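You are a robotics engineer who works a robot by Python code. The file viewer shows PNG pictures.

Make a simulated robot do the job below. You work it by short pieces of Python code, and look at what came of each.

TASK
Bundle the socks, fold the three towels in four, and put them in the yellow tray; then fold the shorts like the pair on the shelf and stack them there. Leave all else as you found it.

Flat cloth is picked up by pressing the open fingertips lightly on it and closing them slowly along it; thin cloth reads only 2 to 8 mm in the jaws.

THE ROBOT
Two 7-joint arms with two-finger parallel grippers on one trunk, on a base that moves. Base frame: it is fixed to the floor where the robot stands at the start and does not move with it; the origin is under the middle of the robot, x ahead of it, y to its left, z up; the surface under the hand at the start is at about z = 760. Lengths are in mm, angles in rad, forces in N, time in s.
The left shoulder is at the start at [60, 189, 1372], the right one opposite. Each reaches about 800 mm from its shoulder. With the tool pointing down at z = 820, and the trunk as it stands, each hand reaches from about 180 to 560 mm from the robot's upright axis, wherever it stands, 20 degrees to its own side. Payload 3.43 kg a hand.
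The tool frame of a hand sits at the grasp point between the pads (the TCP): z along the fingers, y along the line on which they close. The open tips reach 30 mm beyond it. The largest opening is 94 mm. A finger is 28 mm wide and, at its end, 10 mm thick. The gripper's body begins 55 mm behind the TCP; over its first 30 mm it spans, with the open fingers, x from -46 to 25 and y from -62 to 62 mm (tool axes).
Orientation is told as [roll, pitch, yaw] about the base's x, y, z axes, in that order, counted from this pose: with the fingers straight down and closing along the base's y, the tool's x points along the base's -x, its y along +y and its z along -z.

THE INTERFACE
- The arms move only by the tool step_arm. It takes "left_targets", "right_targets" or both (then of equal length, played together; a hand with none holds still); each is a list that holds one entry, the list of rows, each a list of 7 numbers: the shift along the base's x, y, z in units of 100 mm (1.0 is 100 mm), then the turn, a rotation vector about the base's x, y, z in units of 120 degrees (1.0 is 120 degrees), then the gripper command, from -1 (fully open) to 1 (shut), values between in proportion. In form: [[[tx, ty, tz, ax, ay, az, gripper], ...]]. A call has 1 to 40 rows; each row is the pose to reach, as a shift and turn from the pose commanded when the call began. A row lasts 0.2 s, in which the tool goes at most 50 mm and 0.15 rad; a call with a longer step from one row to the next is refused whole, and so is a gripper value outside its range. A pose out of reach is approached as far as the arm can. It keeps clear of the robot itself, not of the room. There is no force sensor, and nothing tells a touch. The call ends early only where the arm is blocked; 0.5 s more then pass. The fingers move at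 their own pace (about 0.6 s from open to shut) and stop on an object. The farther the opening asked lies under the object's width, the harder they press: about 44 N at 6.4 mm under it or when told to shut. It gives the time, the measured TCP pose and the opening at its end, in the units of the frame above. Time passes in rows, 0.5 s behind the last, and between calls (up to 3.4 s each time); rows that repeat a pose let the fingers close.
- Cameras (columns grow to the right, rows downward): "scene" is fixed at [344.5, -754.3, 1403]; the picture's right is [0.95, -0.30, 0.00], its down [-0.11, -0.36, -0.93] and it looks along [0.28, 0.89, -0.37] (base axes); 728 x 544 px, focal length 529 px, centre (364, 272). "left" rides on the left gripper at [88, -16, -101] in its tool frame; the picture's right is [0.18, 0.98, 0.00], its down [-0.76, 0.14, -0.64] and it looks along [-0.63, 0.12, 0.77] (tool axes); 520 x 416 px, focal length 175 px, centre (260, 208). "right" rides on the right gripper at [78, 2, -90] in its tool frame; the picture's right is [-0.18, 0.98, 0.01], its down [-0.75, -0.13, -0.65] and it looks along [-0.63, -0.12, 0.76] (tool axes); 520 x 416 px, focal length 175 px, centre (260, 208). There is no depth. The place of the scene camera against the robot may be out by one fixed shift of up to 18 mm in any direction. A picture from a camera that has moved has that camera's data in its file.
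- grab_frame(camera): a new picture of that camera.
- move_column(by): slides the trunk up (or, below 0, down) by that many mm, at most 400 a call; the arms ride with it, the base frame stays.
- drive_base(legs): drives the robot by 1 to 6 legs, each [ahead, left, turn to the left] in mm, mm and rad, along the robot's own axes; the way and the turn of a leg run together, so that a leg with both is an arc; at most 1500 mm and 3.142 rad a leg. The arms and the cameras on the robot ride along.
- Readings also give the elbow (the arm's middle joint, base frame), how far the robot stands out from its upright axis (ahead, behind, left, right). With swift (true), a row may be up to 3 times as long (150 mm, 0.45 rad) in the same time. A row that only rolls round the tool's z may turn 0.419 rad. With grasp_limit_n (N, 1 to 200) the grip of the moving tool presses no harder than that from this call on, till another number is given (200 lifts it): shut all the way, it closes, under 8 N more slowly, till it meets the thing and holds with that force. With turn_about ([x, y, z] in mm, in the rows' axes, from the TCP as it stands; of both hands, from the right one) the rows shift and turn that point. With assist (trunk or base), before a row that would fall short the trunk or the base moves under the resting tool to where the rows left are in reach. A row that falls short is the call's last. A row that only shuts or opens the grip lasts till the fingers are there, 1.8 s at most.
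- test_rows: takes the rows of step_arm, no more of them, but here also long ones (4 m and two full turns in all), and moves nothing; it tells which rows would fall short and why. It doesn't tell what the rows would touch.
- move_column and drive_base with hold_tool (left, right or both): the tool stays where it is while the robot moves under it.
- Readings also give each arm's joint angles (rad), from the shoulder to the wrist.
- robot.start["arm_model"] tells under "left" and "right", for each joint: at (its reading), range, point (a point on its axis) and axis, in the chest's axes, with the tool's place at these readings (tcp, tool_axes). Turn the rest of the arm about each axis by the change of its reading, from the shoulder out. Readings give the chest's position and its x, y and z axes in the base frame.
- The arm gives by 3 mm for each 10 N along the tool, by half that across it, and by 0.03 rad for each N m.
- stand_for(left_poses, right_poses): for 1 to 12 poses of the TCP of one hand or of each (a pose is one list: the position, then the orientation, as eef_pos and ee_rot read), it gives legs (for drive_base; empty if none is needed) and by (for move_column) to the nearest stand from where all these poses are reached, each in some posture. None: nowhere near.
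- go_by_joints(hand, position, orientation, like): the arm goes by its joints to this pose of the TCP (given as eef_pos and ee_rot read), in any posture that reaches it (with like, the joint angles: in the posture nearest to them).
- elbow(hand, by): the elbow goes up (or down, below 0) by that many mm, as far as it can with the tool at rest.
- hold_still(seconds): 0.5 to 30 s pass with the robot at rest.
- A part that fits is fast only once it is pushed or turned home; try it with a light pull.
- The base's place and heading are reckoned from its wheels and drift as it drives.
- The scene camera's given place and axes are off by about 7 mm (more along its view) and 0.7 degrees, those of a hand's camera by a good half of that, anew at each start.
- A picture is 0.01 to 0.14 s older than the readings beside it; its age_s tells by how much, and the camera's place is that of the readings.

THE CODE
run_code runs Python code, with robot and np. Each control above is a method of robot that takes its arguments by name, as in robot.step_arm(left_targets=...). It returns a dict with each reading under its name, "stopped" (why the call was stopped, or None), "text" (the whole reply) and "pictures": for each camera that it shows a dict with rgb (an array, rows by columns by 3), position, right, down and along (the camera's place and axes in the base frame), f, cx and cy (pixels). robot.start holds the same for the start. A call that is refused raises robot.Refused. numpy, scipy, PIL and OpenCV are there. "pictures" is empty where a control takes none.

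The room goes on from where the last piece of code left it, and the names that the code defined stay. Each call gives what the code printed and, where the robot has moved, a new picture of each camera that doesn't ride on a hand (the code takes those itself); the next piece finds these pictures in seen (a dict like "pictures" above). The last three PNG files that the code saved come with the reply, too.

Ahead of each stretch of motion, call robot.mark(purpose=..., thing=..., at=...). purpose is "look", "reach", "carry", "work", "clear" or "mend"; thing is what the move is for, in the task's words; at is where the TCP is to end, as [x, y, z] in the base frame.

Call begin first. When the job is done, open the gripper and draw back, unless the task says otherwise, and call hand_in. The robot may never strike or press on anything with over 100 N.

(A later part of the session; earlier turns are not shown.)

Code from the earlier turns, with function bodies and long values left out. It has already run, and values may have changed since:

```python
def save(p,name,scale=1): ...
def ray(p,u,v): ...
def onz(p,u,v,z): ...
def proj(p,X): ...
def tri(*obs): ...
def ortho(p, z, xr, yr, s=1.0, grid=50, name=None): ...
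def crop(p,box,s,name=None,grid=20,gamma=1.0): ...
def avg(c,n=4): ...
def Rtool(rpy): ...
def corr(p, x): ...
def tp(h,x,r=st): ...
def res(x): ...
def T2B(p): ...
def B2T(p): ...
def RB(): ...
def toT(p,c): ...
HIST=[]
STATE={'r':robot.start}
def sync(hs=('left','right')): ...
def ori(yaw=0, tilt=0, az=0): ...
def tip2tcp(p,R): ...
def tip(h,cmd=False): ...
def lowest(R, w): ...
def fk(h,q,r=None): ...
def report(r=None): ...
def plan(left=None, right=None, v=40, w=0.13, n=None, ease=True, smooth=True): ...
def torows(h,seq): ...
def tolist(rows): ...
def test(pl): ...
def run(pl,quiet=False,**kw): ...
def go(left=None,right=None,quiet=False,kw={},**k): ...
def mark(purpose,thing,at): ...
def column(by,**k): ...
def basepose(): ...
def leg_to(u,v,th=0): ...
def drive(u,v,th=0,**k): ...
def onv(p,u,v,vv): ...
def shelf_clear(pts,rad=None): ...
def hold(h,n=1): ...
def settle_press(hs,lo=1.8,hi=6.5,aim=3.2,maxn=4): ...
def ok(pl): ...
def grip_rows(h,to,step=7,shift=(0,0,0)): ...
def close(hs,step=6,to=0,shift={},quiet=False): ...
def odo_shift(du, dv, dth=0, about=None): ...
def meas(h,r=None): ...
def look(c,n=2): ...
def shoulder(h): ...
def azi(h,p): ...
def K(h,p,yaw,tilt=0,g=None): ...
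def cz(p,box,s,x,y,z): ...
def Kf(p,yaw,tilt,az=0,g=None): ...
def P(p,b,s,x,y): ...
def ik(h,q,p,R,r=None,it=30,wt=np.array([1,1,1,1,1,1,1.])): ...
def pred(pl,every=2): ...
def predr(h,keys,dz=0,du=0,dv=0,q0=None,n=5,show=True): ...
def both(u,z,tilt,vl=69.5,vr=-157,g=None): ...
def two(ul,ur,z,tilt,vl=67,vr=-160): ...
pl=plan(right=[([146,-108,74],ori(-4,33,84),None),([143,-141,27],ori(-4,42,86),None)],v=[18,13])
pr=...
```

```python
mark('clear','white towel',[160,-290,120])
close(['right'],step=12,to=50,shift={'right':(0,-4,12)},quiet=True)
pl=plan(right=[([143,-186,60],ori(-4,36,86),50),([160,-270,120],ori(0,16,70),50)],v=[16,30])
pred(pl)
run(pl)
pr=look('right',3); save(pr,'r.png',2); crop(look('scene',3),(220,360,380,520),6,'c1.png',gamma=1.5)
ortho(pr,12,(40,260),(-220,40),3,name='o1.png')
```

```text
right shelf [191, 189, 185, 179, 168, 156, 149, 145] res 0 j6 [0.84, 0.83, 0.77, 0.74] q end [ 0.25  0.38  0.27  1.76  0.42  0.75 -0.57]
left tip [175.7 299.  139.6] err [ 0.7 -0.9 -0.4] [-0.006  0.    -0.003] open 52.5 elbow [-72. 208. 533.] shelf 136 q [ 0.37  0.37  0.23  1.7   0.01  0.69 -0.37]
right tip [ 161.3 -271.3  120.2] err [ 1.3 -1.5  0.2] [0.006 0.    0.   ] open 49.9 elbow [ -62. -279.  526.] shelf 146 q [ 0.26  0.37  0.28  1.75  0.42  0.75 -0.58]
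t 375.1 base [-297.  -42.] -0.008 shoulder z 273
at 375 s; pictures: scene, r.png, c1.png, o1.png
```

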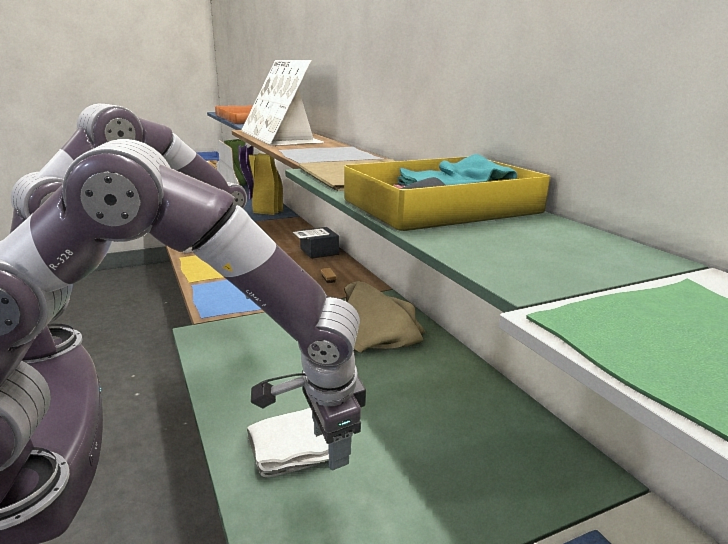

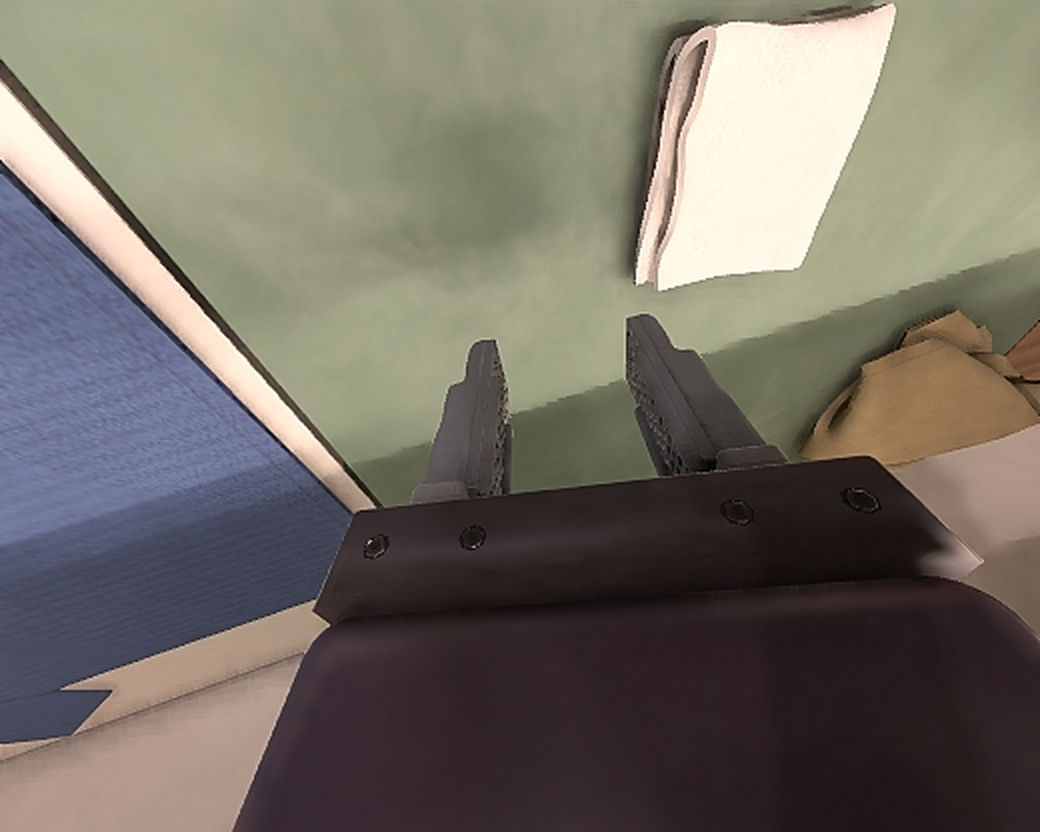

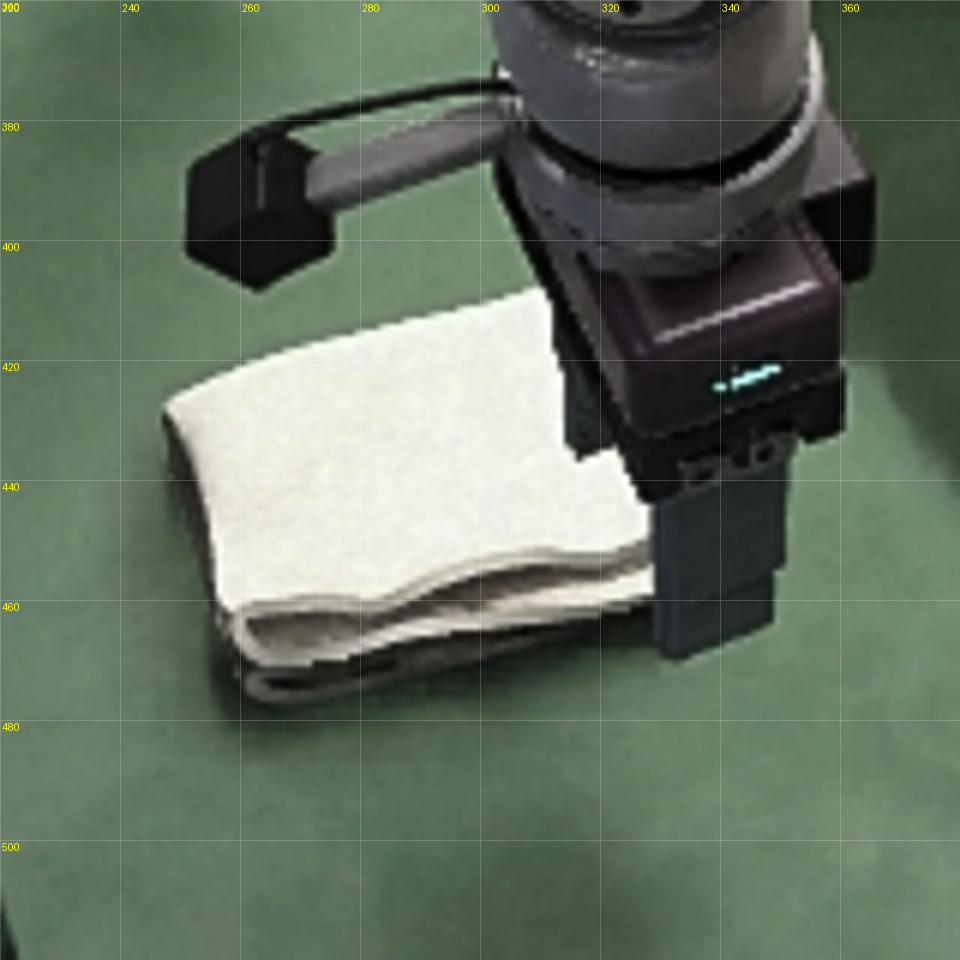

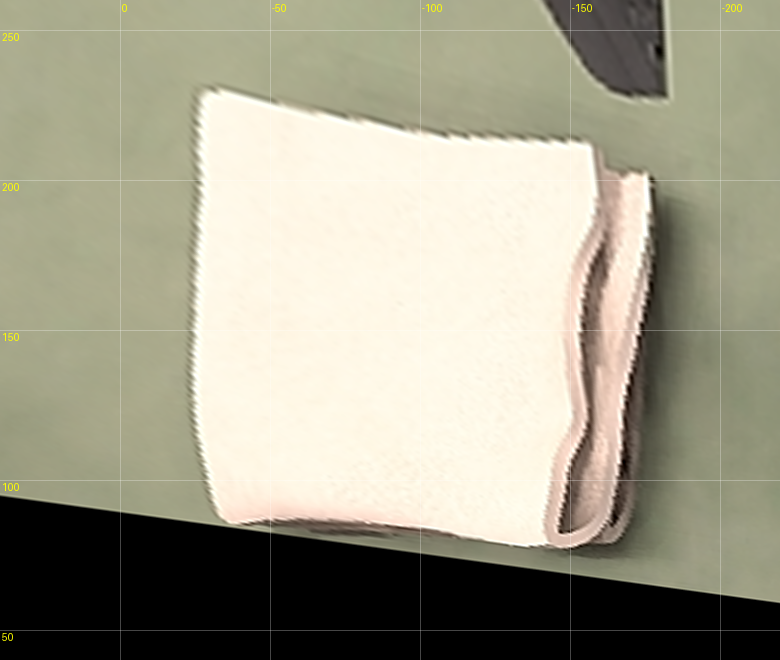

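```python
mark('reach','white towel',[150,-68,6])
pl=plan(left=[([175,100,120],ori(0,8,-25),56),([152,-50,70],ori(-2,9,-70),58),([151,-60,52],ori(-2,9,-78),58)],right=[([165,-320,135],ori(0,14,40),50),([165,-345,140],ori(0,14,20),50),None],v=[45,38,18])
pred(pl)
if ok(pl):
    run(pl)
    pL=look('left',3); save(pL,'l.png',2); ortho(pL,16,(40,260),(-220,40),3,name='o1.png')
```

```text
left shelf [135, 134, 134, 135, 135, 135, 138, 143, 149, 153, 155, 156] res 0 j6 [0.68, 0.66, 0.63, 0.61, 0.58, 0.57] q end [-0.42  0.55  0.31  1.64  0.24  0.56  0.19]
right shelf [146, 147, 149, 151, 153, 155, 157, 158, 159, 161, 161, 161] res 0 j6 [0.74, 0.72, 0.68, 0.65, 0.62, 0.6] q end [ 0.36  0.29  0.28  1.8   0.28  0.6  -0.59]
12 rows: every row is in reach
left tip [151.6 -62.1  51.4] err [ 0.7 -2.1 -0.6] [-0.001  0.001  0.001] open 56.4 elbow [-31.  52. 486.] shelf 157 q [-0.42  0.54  0.33  1.63  0.24  0.56  0.19]
right tip [ 165.8 -346.5  139.5] err [ 0.9 -1.5 -0.5] [-0.001  0.002  0.003] open 49.9 elbow [ -89. -290.  540.] shelf 161 q [ 0.36  0.29  0.29  1.8   0.28  0.6  -0.59]
t 378.0 base [-297.  -42.] -0.008 shoulder z 273
at 378 s; pictures: scene, l.png, o1.png
```

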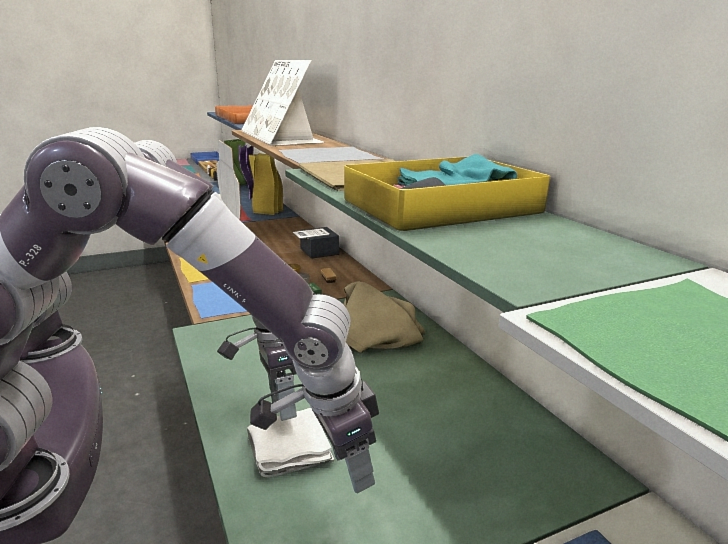

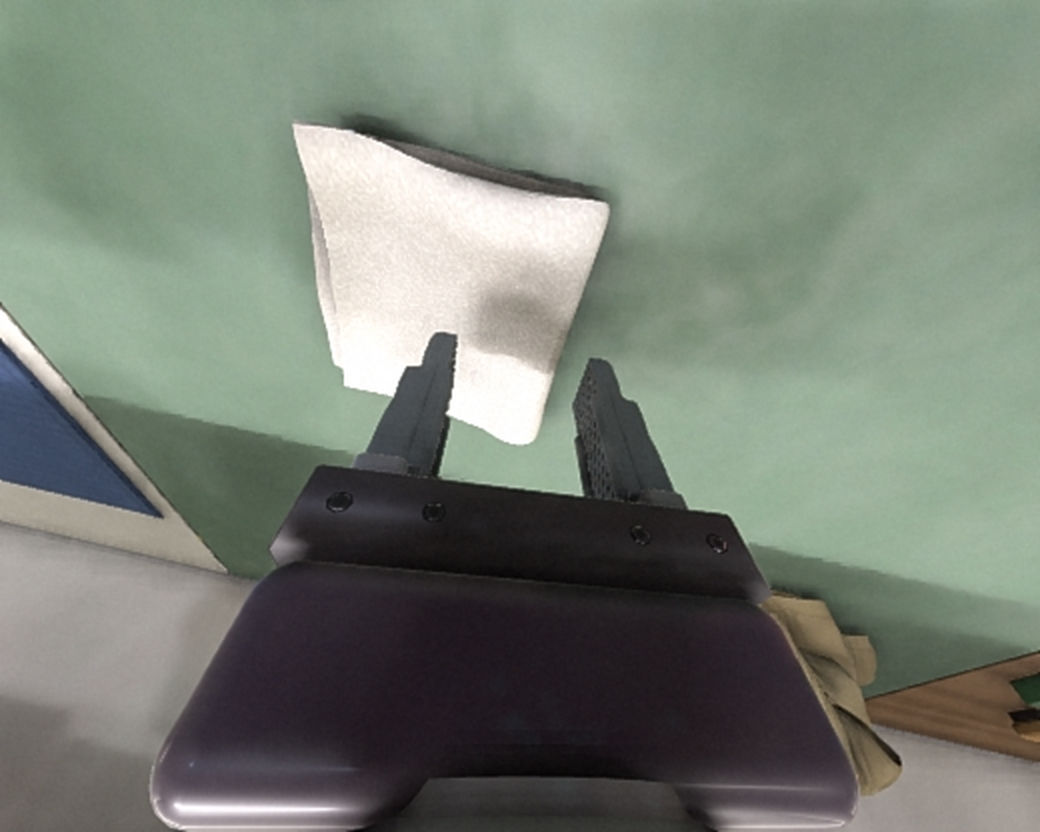

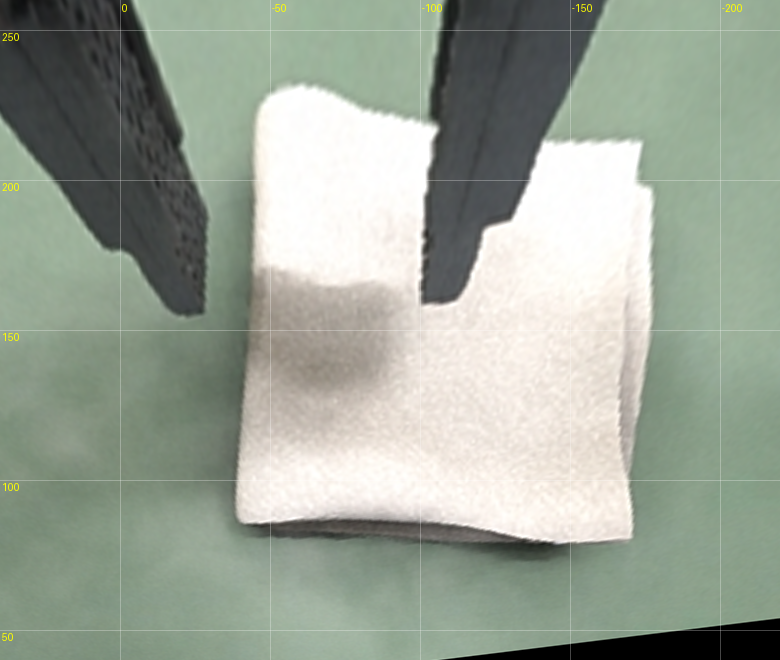

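```python
pl=plan(left=[([152,-66,24],None,None),([152,-66.5,6.5],None,None)],v=[18,8])
run(pl,quiet=True)
settle_press(['left'])
close(['left'],shift={'left':(0,-18,-2.5)})
pL=look('left',2); save(pL,'l.png',2)
```

```text
pressed: {'left': (np.float64(8.7), np.float64(2.2))}
left tip [154.4 -85.4  11.5] err [ 2.2 -0.8  7.5] [-0.003 -0.005 -0.001] open 13.8 elbow [-16.  33. 456.] shelf 175 q [-0.47  0.65  0.35  1.55  0.26  0.49  0.21]
right tip [ 165.4 -345.9  140. ] err [ 0.4 -0.9 -0. ] [-0.001  0.     0.003] open 49.9 elbow [ -90. -289.  540.] shelf 162 q [ 0.36  0.29  0.29  1.79  0.28  0.6  -0.59]
t 381.8 base [-297.  -42.] -0.008 shoulder z 273
at 382 s; pictures: scene, l.png
```

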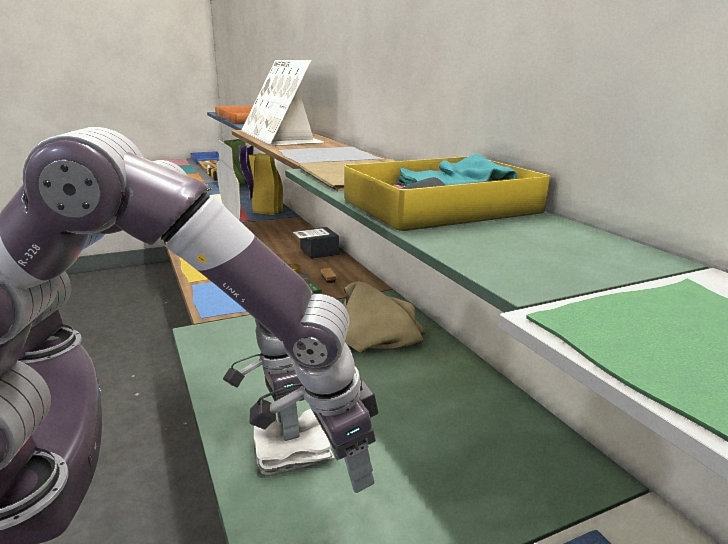

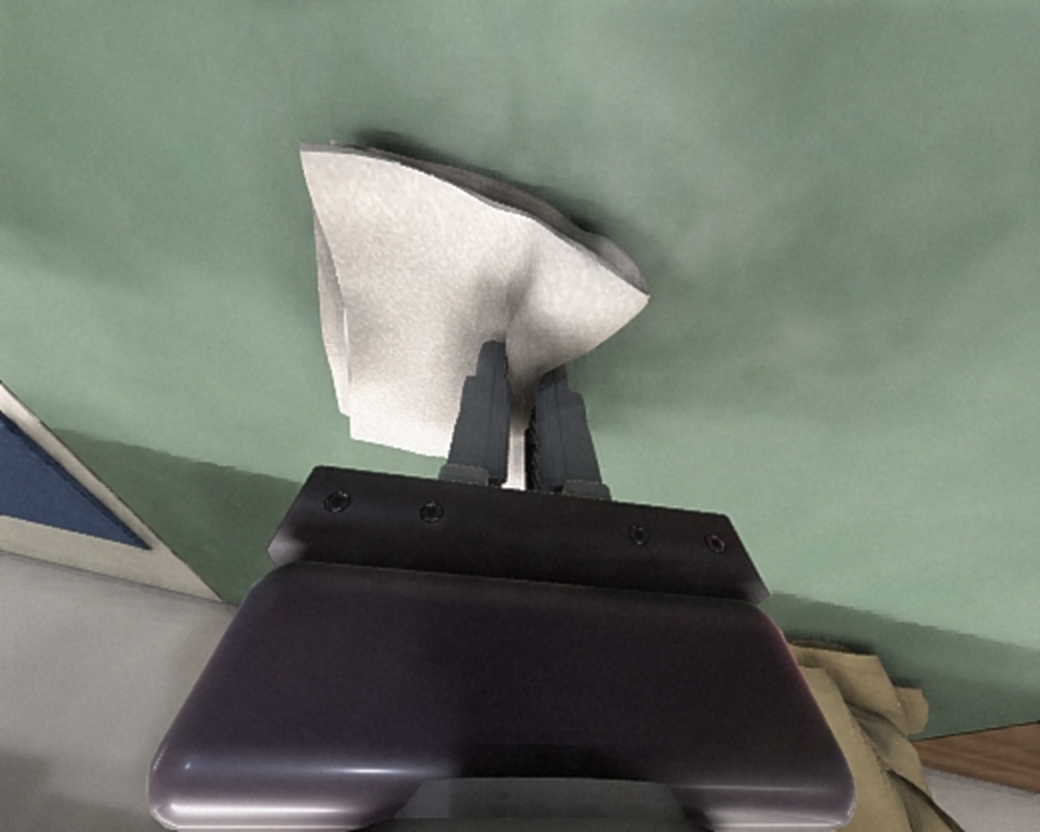

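```python
mark('carry','white towel',[540,14,450])
pl=plan(left=[([153,-88,50],ori(-4,7,-50),None),K('left',[165,-30,150],-40,10),K('left',[180,60,225],-88,20)],v=[20,34,36],w=0.14)
pred(pl)
if ok(pl):
    run(pl)
    pL=look('left',2); save(pL,'l0.png',2)
    if STATE['r']['left_opening']>6:
        column(370)
        drive(-158,-100)
        pL=look('left',3); save(pL,'l.png',2)
```

```text
left shelf [176, 171, 165, 160, 155, 152, 147, 144, 143, 143, 145, 147, 149, 151, 151] res 0 j6 [0.5, 0.55, 0.62, 0.68, 0.7, 0.69, 0.67, 0.64] q end [-0.2   0.11  0.21  1.83 -0.    0.64 -1.33]
15 rows: every row is in reach
left tip [180.8  58.7 224.8] err [ 0.9 -1.4 -0.2] [0.002 0.003 0.005] open 12.0 elbow [-140.  126.  571.] shelf 152 q [-0.2   0.1   0.22  1.83 -0.01  0.65 -1.32]
right tip [ 166.1 -346.3  139.7] err [ 1.1 -1.3 -0.3] [-0.001  0.002  0.003] open 49.9 elbow [ -88. -289.  540.] shelf 161 q [ 0.36  0.29  0.29  1.79  0.28  0.6  -0.59]
t 385.1 base [-297.  -42.] -0.008 shoulder z 273
left tip [181.   58.1 594.2] err [0. 0. 0.] [0. 0. 0.] open 12.0 elbow [-139.  125.  942.] shelf 371 q [-0.2   0.11  0.19  1.85 -0.    0.64 -1.32]
right tip [ 166.1 -346.7  509.5] err [0. 0. 0.] [0. 0. 0.] open 49.9 elbow [ -87. -290.  912.] shelf 297 q [ 0.36  0.31  0.24  1.83  0.28  0.6  -0.59]
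t 390.2 base [-297.  -42.] -0.008 shoulder z 643
left tip [320.3   4.1 594.5] err [0. 0. 0.] [0. 0. 0.] open 12.0 elbow [ -0.  68. 943.] shelf 327 q [-0.2   0.11  0.19  1.85 -0.    0.64 -1.32]
right tip [ 309.  -401.1  509.2] err [0. 0. 0.] [0. 0. 0.] open 49.9 elbow [  56. -347.  912.] shelf 239 q [ 0.36  0.31  0.24  1.83  0.29  0.6  -0.59]
t 392.4 base [-160. -101.] 0.005 shoulder z 643
at 393 s; pictures: scene, l0.png, l.png
```

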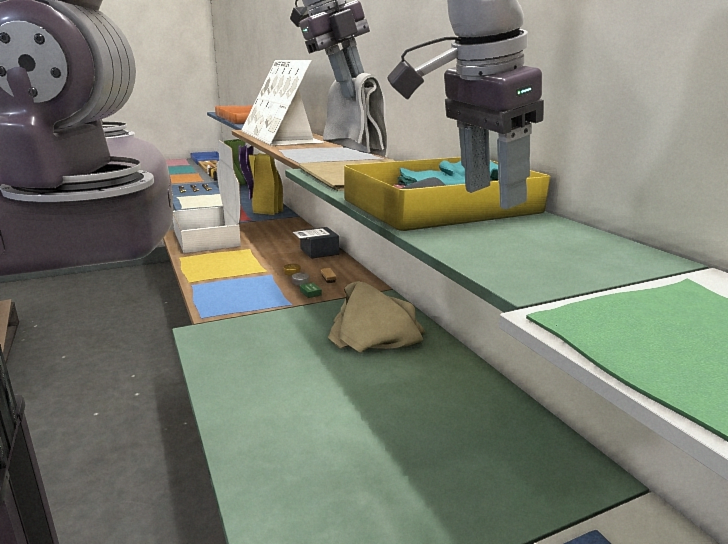

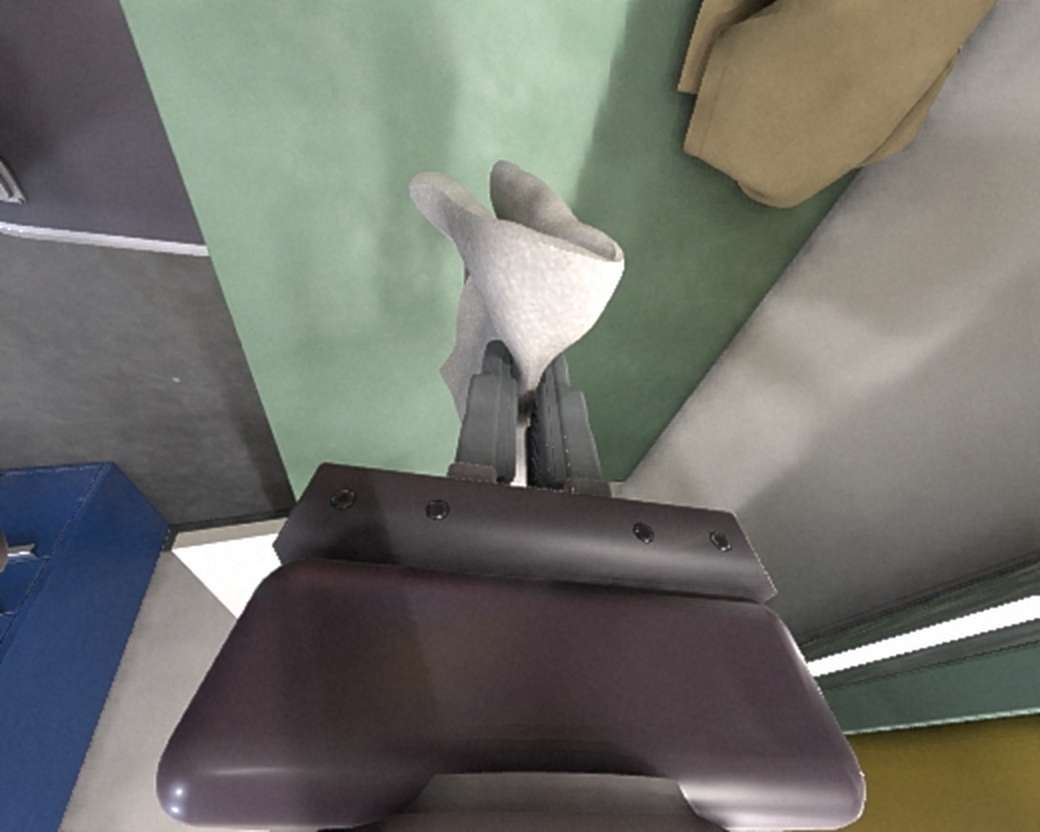

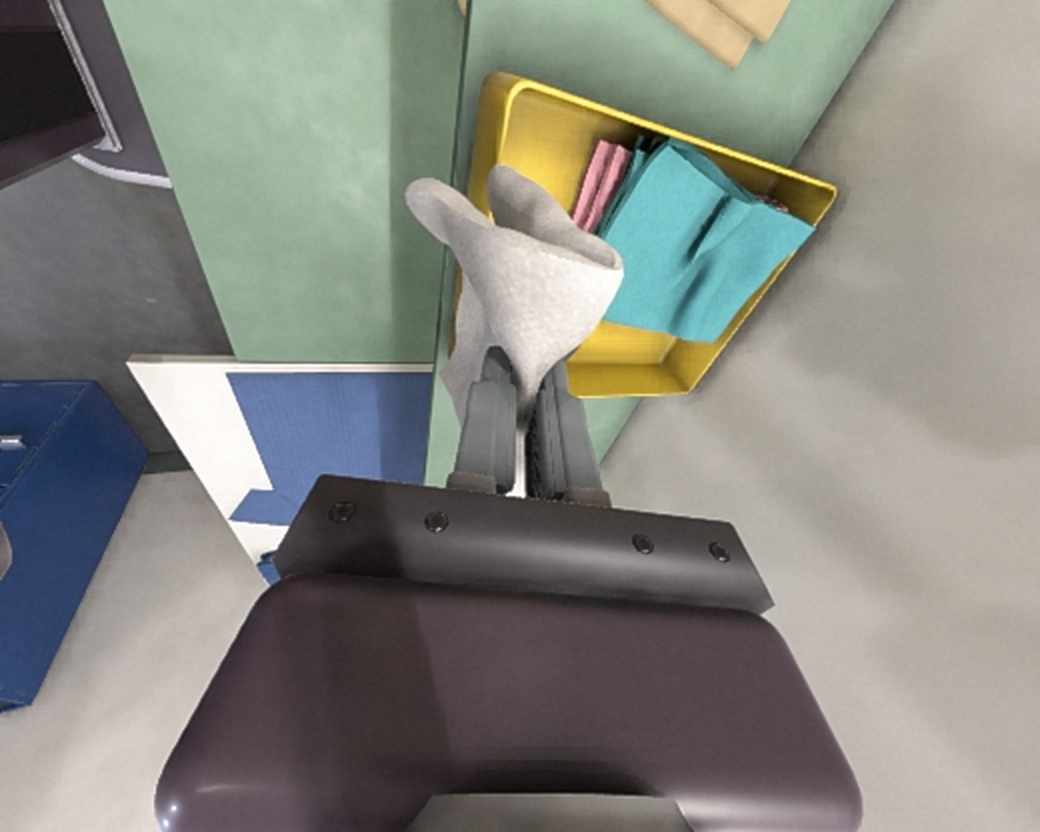

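```python
pL=look('left',4); ps=look('scene',4); pr=look('right',3)
pOld=HIST[142]
print('rim FL',onz(pL,258,41,460).round(),'rim BL',onz(pL,417,94,460).round(),'rim BR',onz(pL,344,196,460).round())
print('teal FL',tri((pL,335,69),(pOld,191,53)))
print('teal BL',tri((pL,407.5,113.5),(pOld,325.5,105)))
print('teal BR',tri((pL,356,170),(pOld,291,179)))
crop(ps,(330,130,560,240),5,'c1.png'); crop(pL,(240,30,430,210),5,'c2.png'); save(pr,'r.png',2)
```

```text
rim FL [339.  97. 460.] rim BL [637.  98. 460.] rim BR [ 644. -138.  460.]
teal FL (array([459.8,  94.2, 448.1]), [1.0, 1.0])
teal BL (array([637.4,  69.8, 467.7]), [0.6, 0.6])
teal BR (array([636.4, -64.2, 449.3]), [0.2, 0.2])
at 393 s; pictures: c1.png, c2.png, r.png
```

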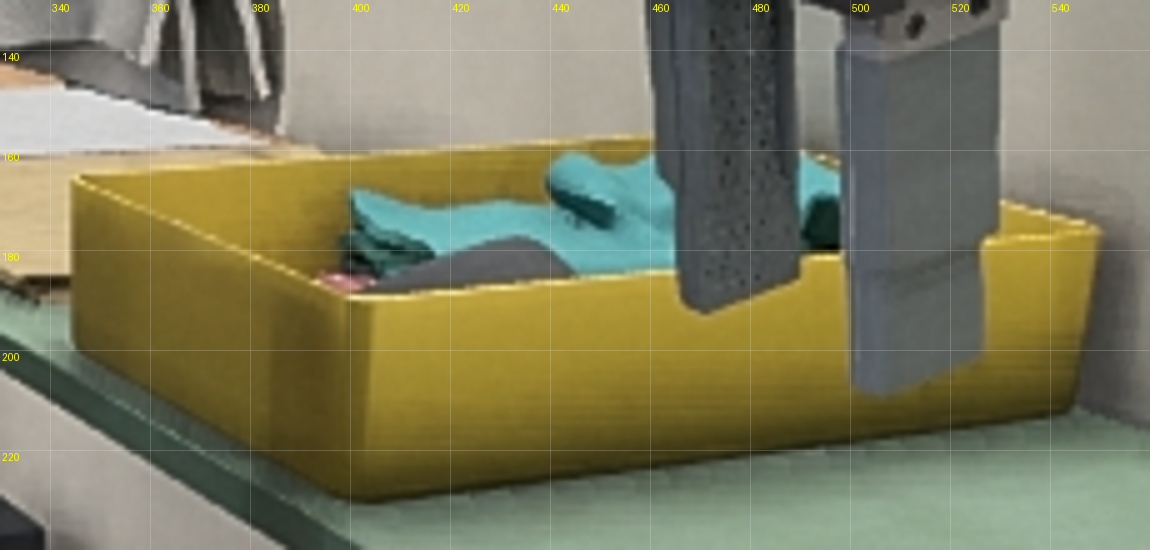

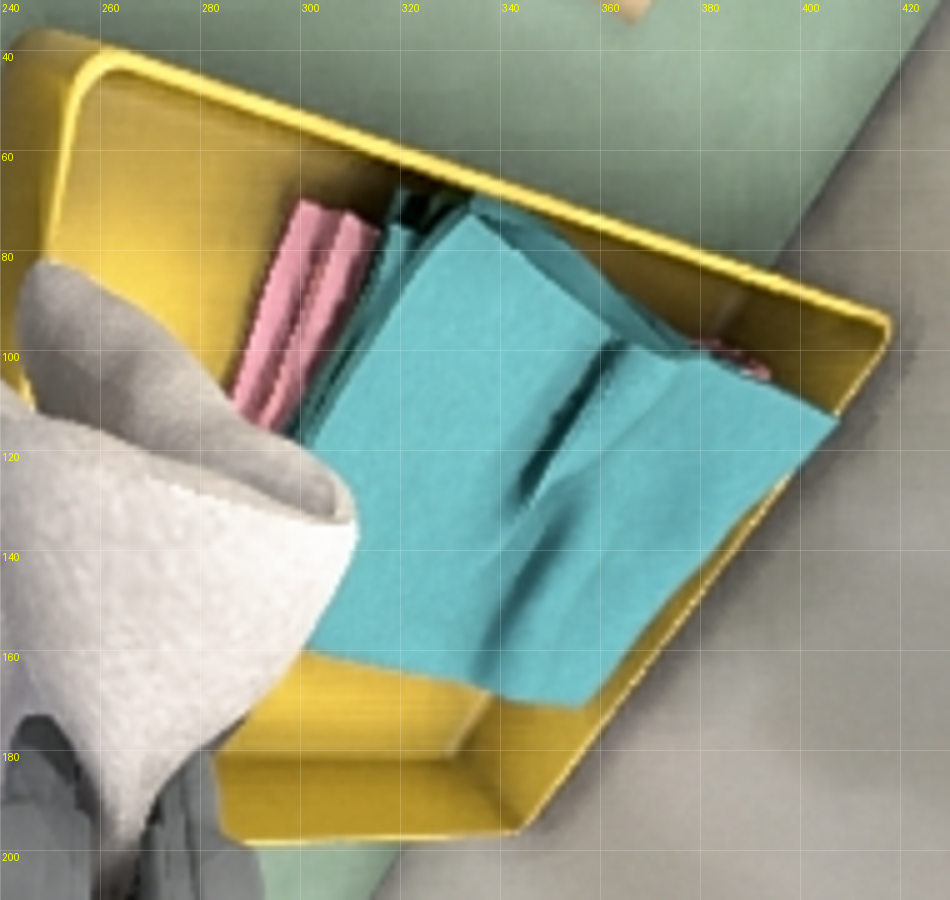

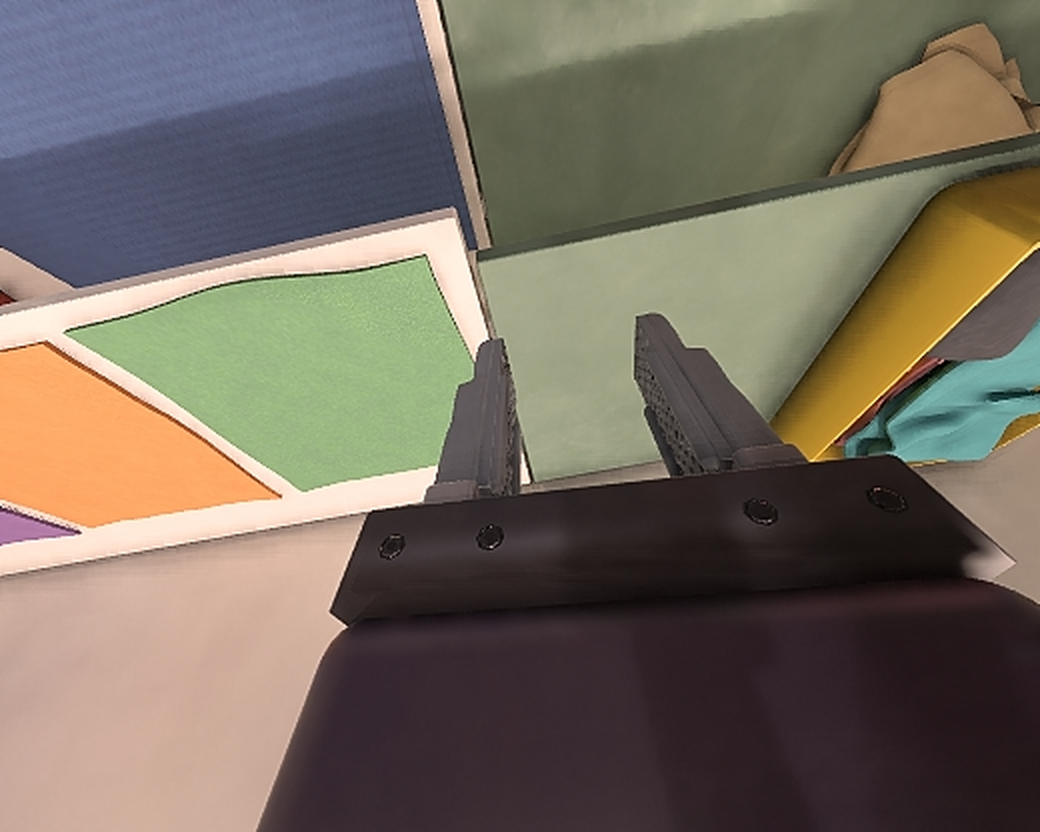

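```python
ks=[Kf([392,14,578],-92,20),Kf([410,14,532],-92,20),Kf([457,14,498],-92,21),Kf([500,14,468],-92,23),Kf([514,14,453],-92,24)]
pl=plan(left=ks,v=[28,22,20,18,10])
pred(pl)
if ok(pl):
    run(pl)
    pL=look('left',3); save(pL,'l.png',2); pr=look('right',3); crop(pr,(380,80,520,260),5,'c1.png')
```

```text
left shelf [323, 318, 310, 300, 278, 258, 245, 234, 224, 213, 202, 192, 184, 178, 176] res 0 j6 [0.66, 0.69, 0.63, 0.58, 0.59, 0.58, 0.57, 0.56] q end [-0.14  0.89  0.13  1.14 -0.11  0.56 -1.38]
15 rows: every row is in reach
left tip [511.9  14.2 454. ] err [-2.   0.3  1.1] [-0.002  0.004  0.001] open 12.0 elbow [174.  49. 799.] shelf 178 q [-0.14  0.87  0.15  1.15 -0.1   0.56 -1.39]
right tip [ 307.1 -400.6  510. ] err [-2.   0.5  0.8] [ 0.    -0.002 -0.   ] open 49.9 elbow [  53. -346.  912.] shelf 240 q [ 0.36  0.31  0.24  1.83  0.29  0.6  -0.59]
t 396.5 base [-161. -101.] 0.005 shoulder z 643
at 397 s; pictures: scene, l.png, c1.png
```

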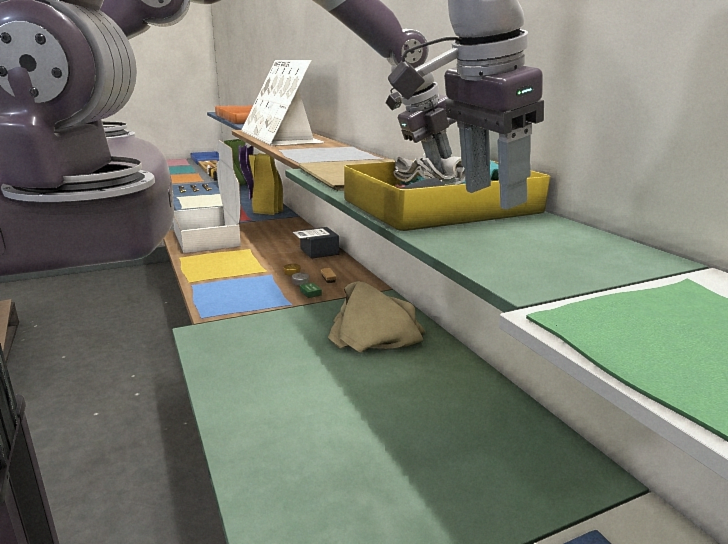

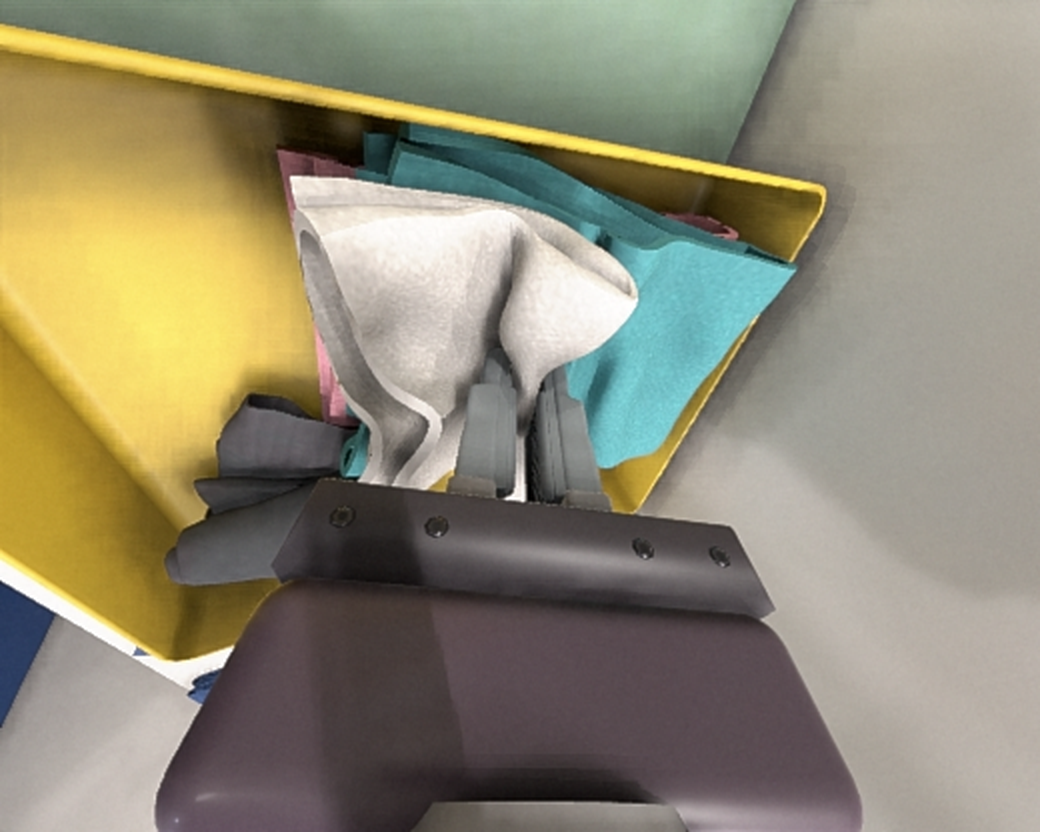

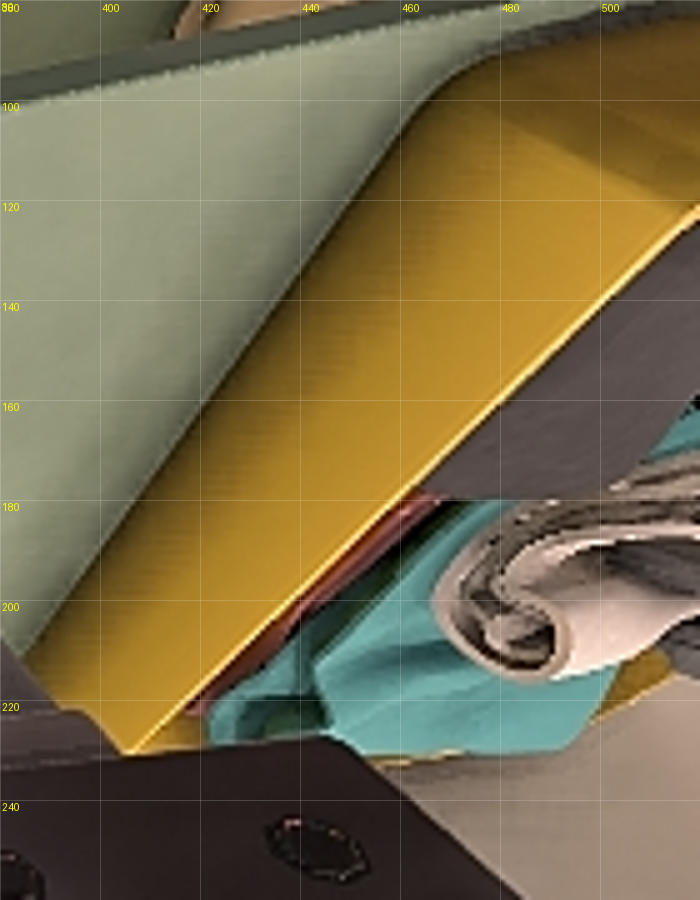

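```python
mark('clear','white towel',[420,40,590])
close(['left'],step=12,to=48,shift={'left':(8,0,16)},quiet=True)
pl=plan(left=[Kf([512,14,510],-92,24),Kf([440,30,585],-80,22)],v=[18,34])
run(pl)
pL=look('left',3); save(pL,'l.png',2); ortho(pL,450,(300,680),(-180,140),3,name='o1.png'); crop(look('scene',3),(330,130,560,240),5,'c1.png')
```

```text
left tip [438.4  32.  585.5] err [-1.6  1.9  0.5] [0.004 0.    0.   ] open 47.8 elbow [ 91.  64. 897.] shelf 312 q [-0.13  0.47  0.13  1.42 -0.08  0.74 -1.22]
right tip [ 307.6 -400.5  509.9] err [-1.4  0.6  0.7] [0. 0. 0.] open 49.9 elbow [  54. -346.  912.] shelf 240 q [ 0.36  0.31  0.24  1.83  0.28  0.6  -0.59]
t 400.4 base [-161. -101.] 0.005 shoulder z 643
at 400 s; pictures: scene, l.png, o1.png, c1.png
```

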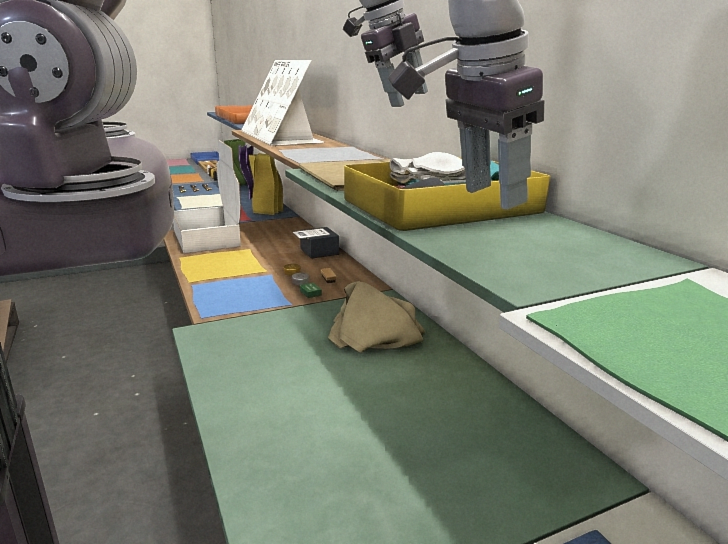

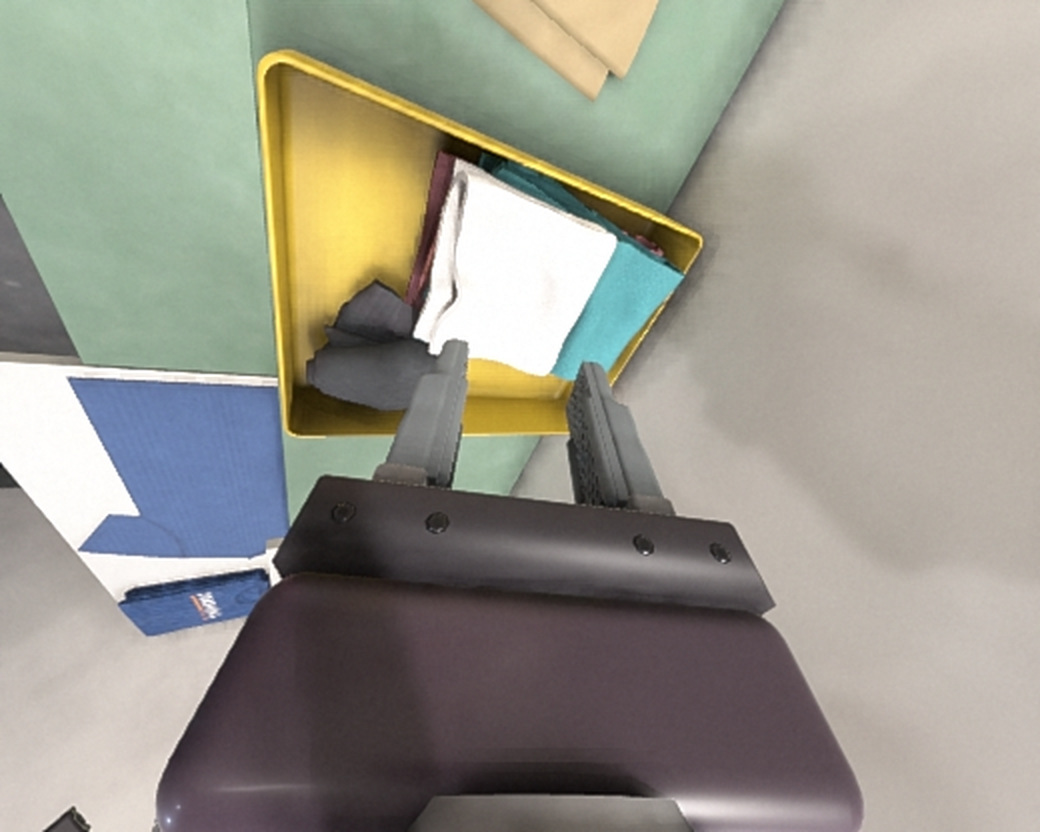

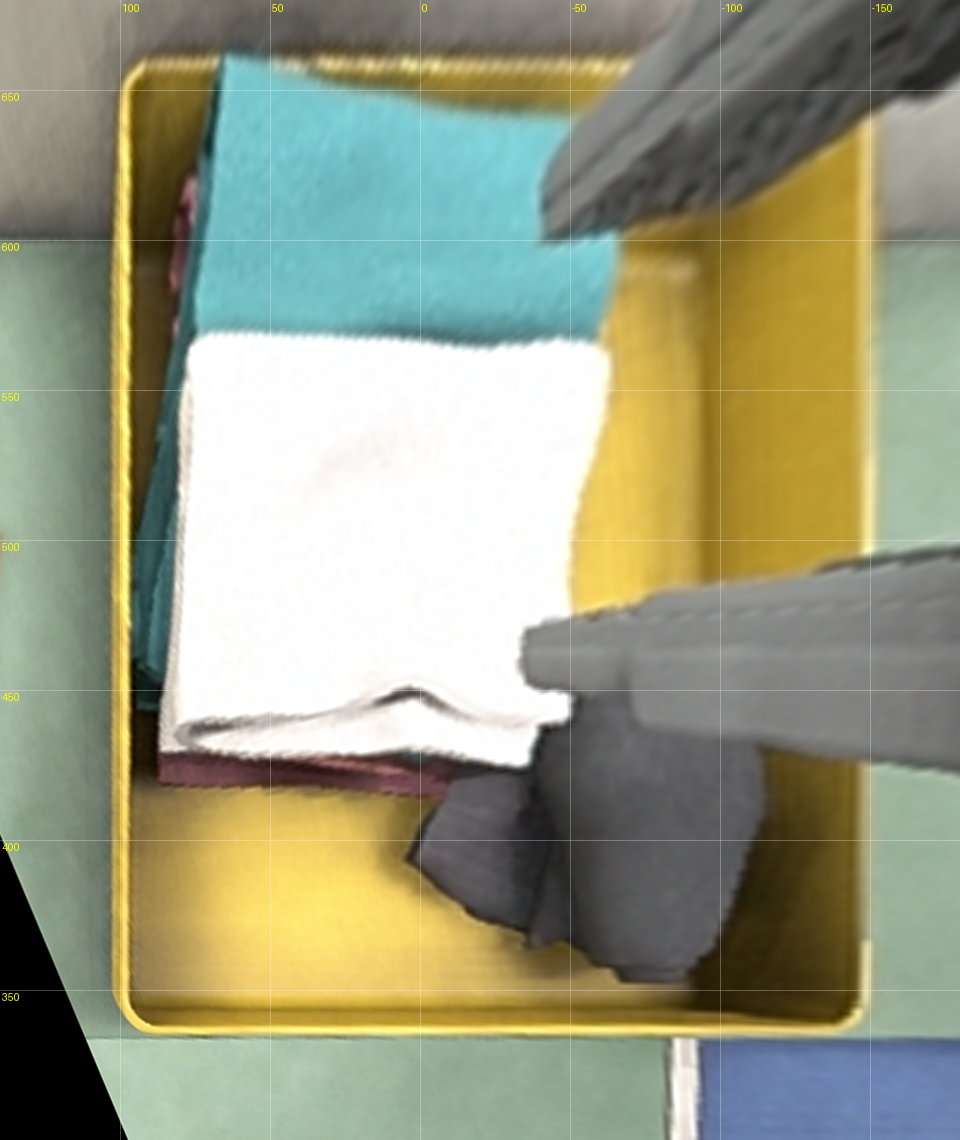

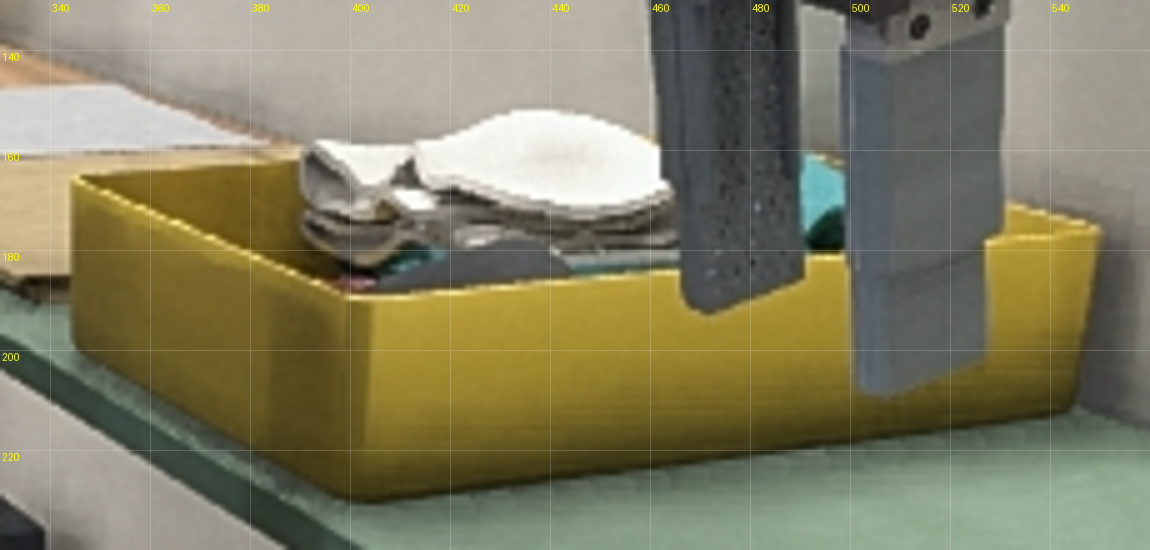

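```python
mark('reach','shorts',[380,200,20])
drive(-200,200)
pL=look('left',6); pr=look('right',4); ps=look('scene',6)
save(pL,'l.png',2); ortho(pL,395,(300,680),(100,520),2.4,name='o1.png'); crop(ps,(230,50,330,150),9,'c1.png',grid=0)
PM=pL
```

```text
left tip [401.1 336.7 585.3] err [0. 0. 0.] [0. 0. 0.] open 47.8 elbow [ 54. 372. 895.] shelf 311 q [-0.13  0.47  0.13  1.41 -0.07  0.74 -1.22]
right tip [268.6 -95.3 510.9] err [0. 0. 0.] [0. 0. 0.] open 49.9 elbow [ 15. -37. 913.] shelf 253 q [ 0.36  0.32  0.24  1.83  0.29  0.6  -0.6 ]
t 402.3 base [-194.  206.] -0.003 shoulder z 643
at 402 s; pictures: scene, l.png, o1.png, c1.png
```

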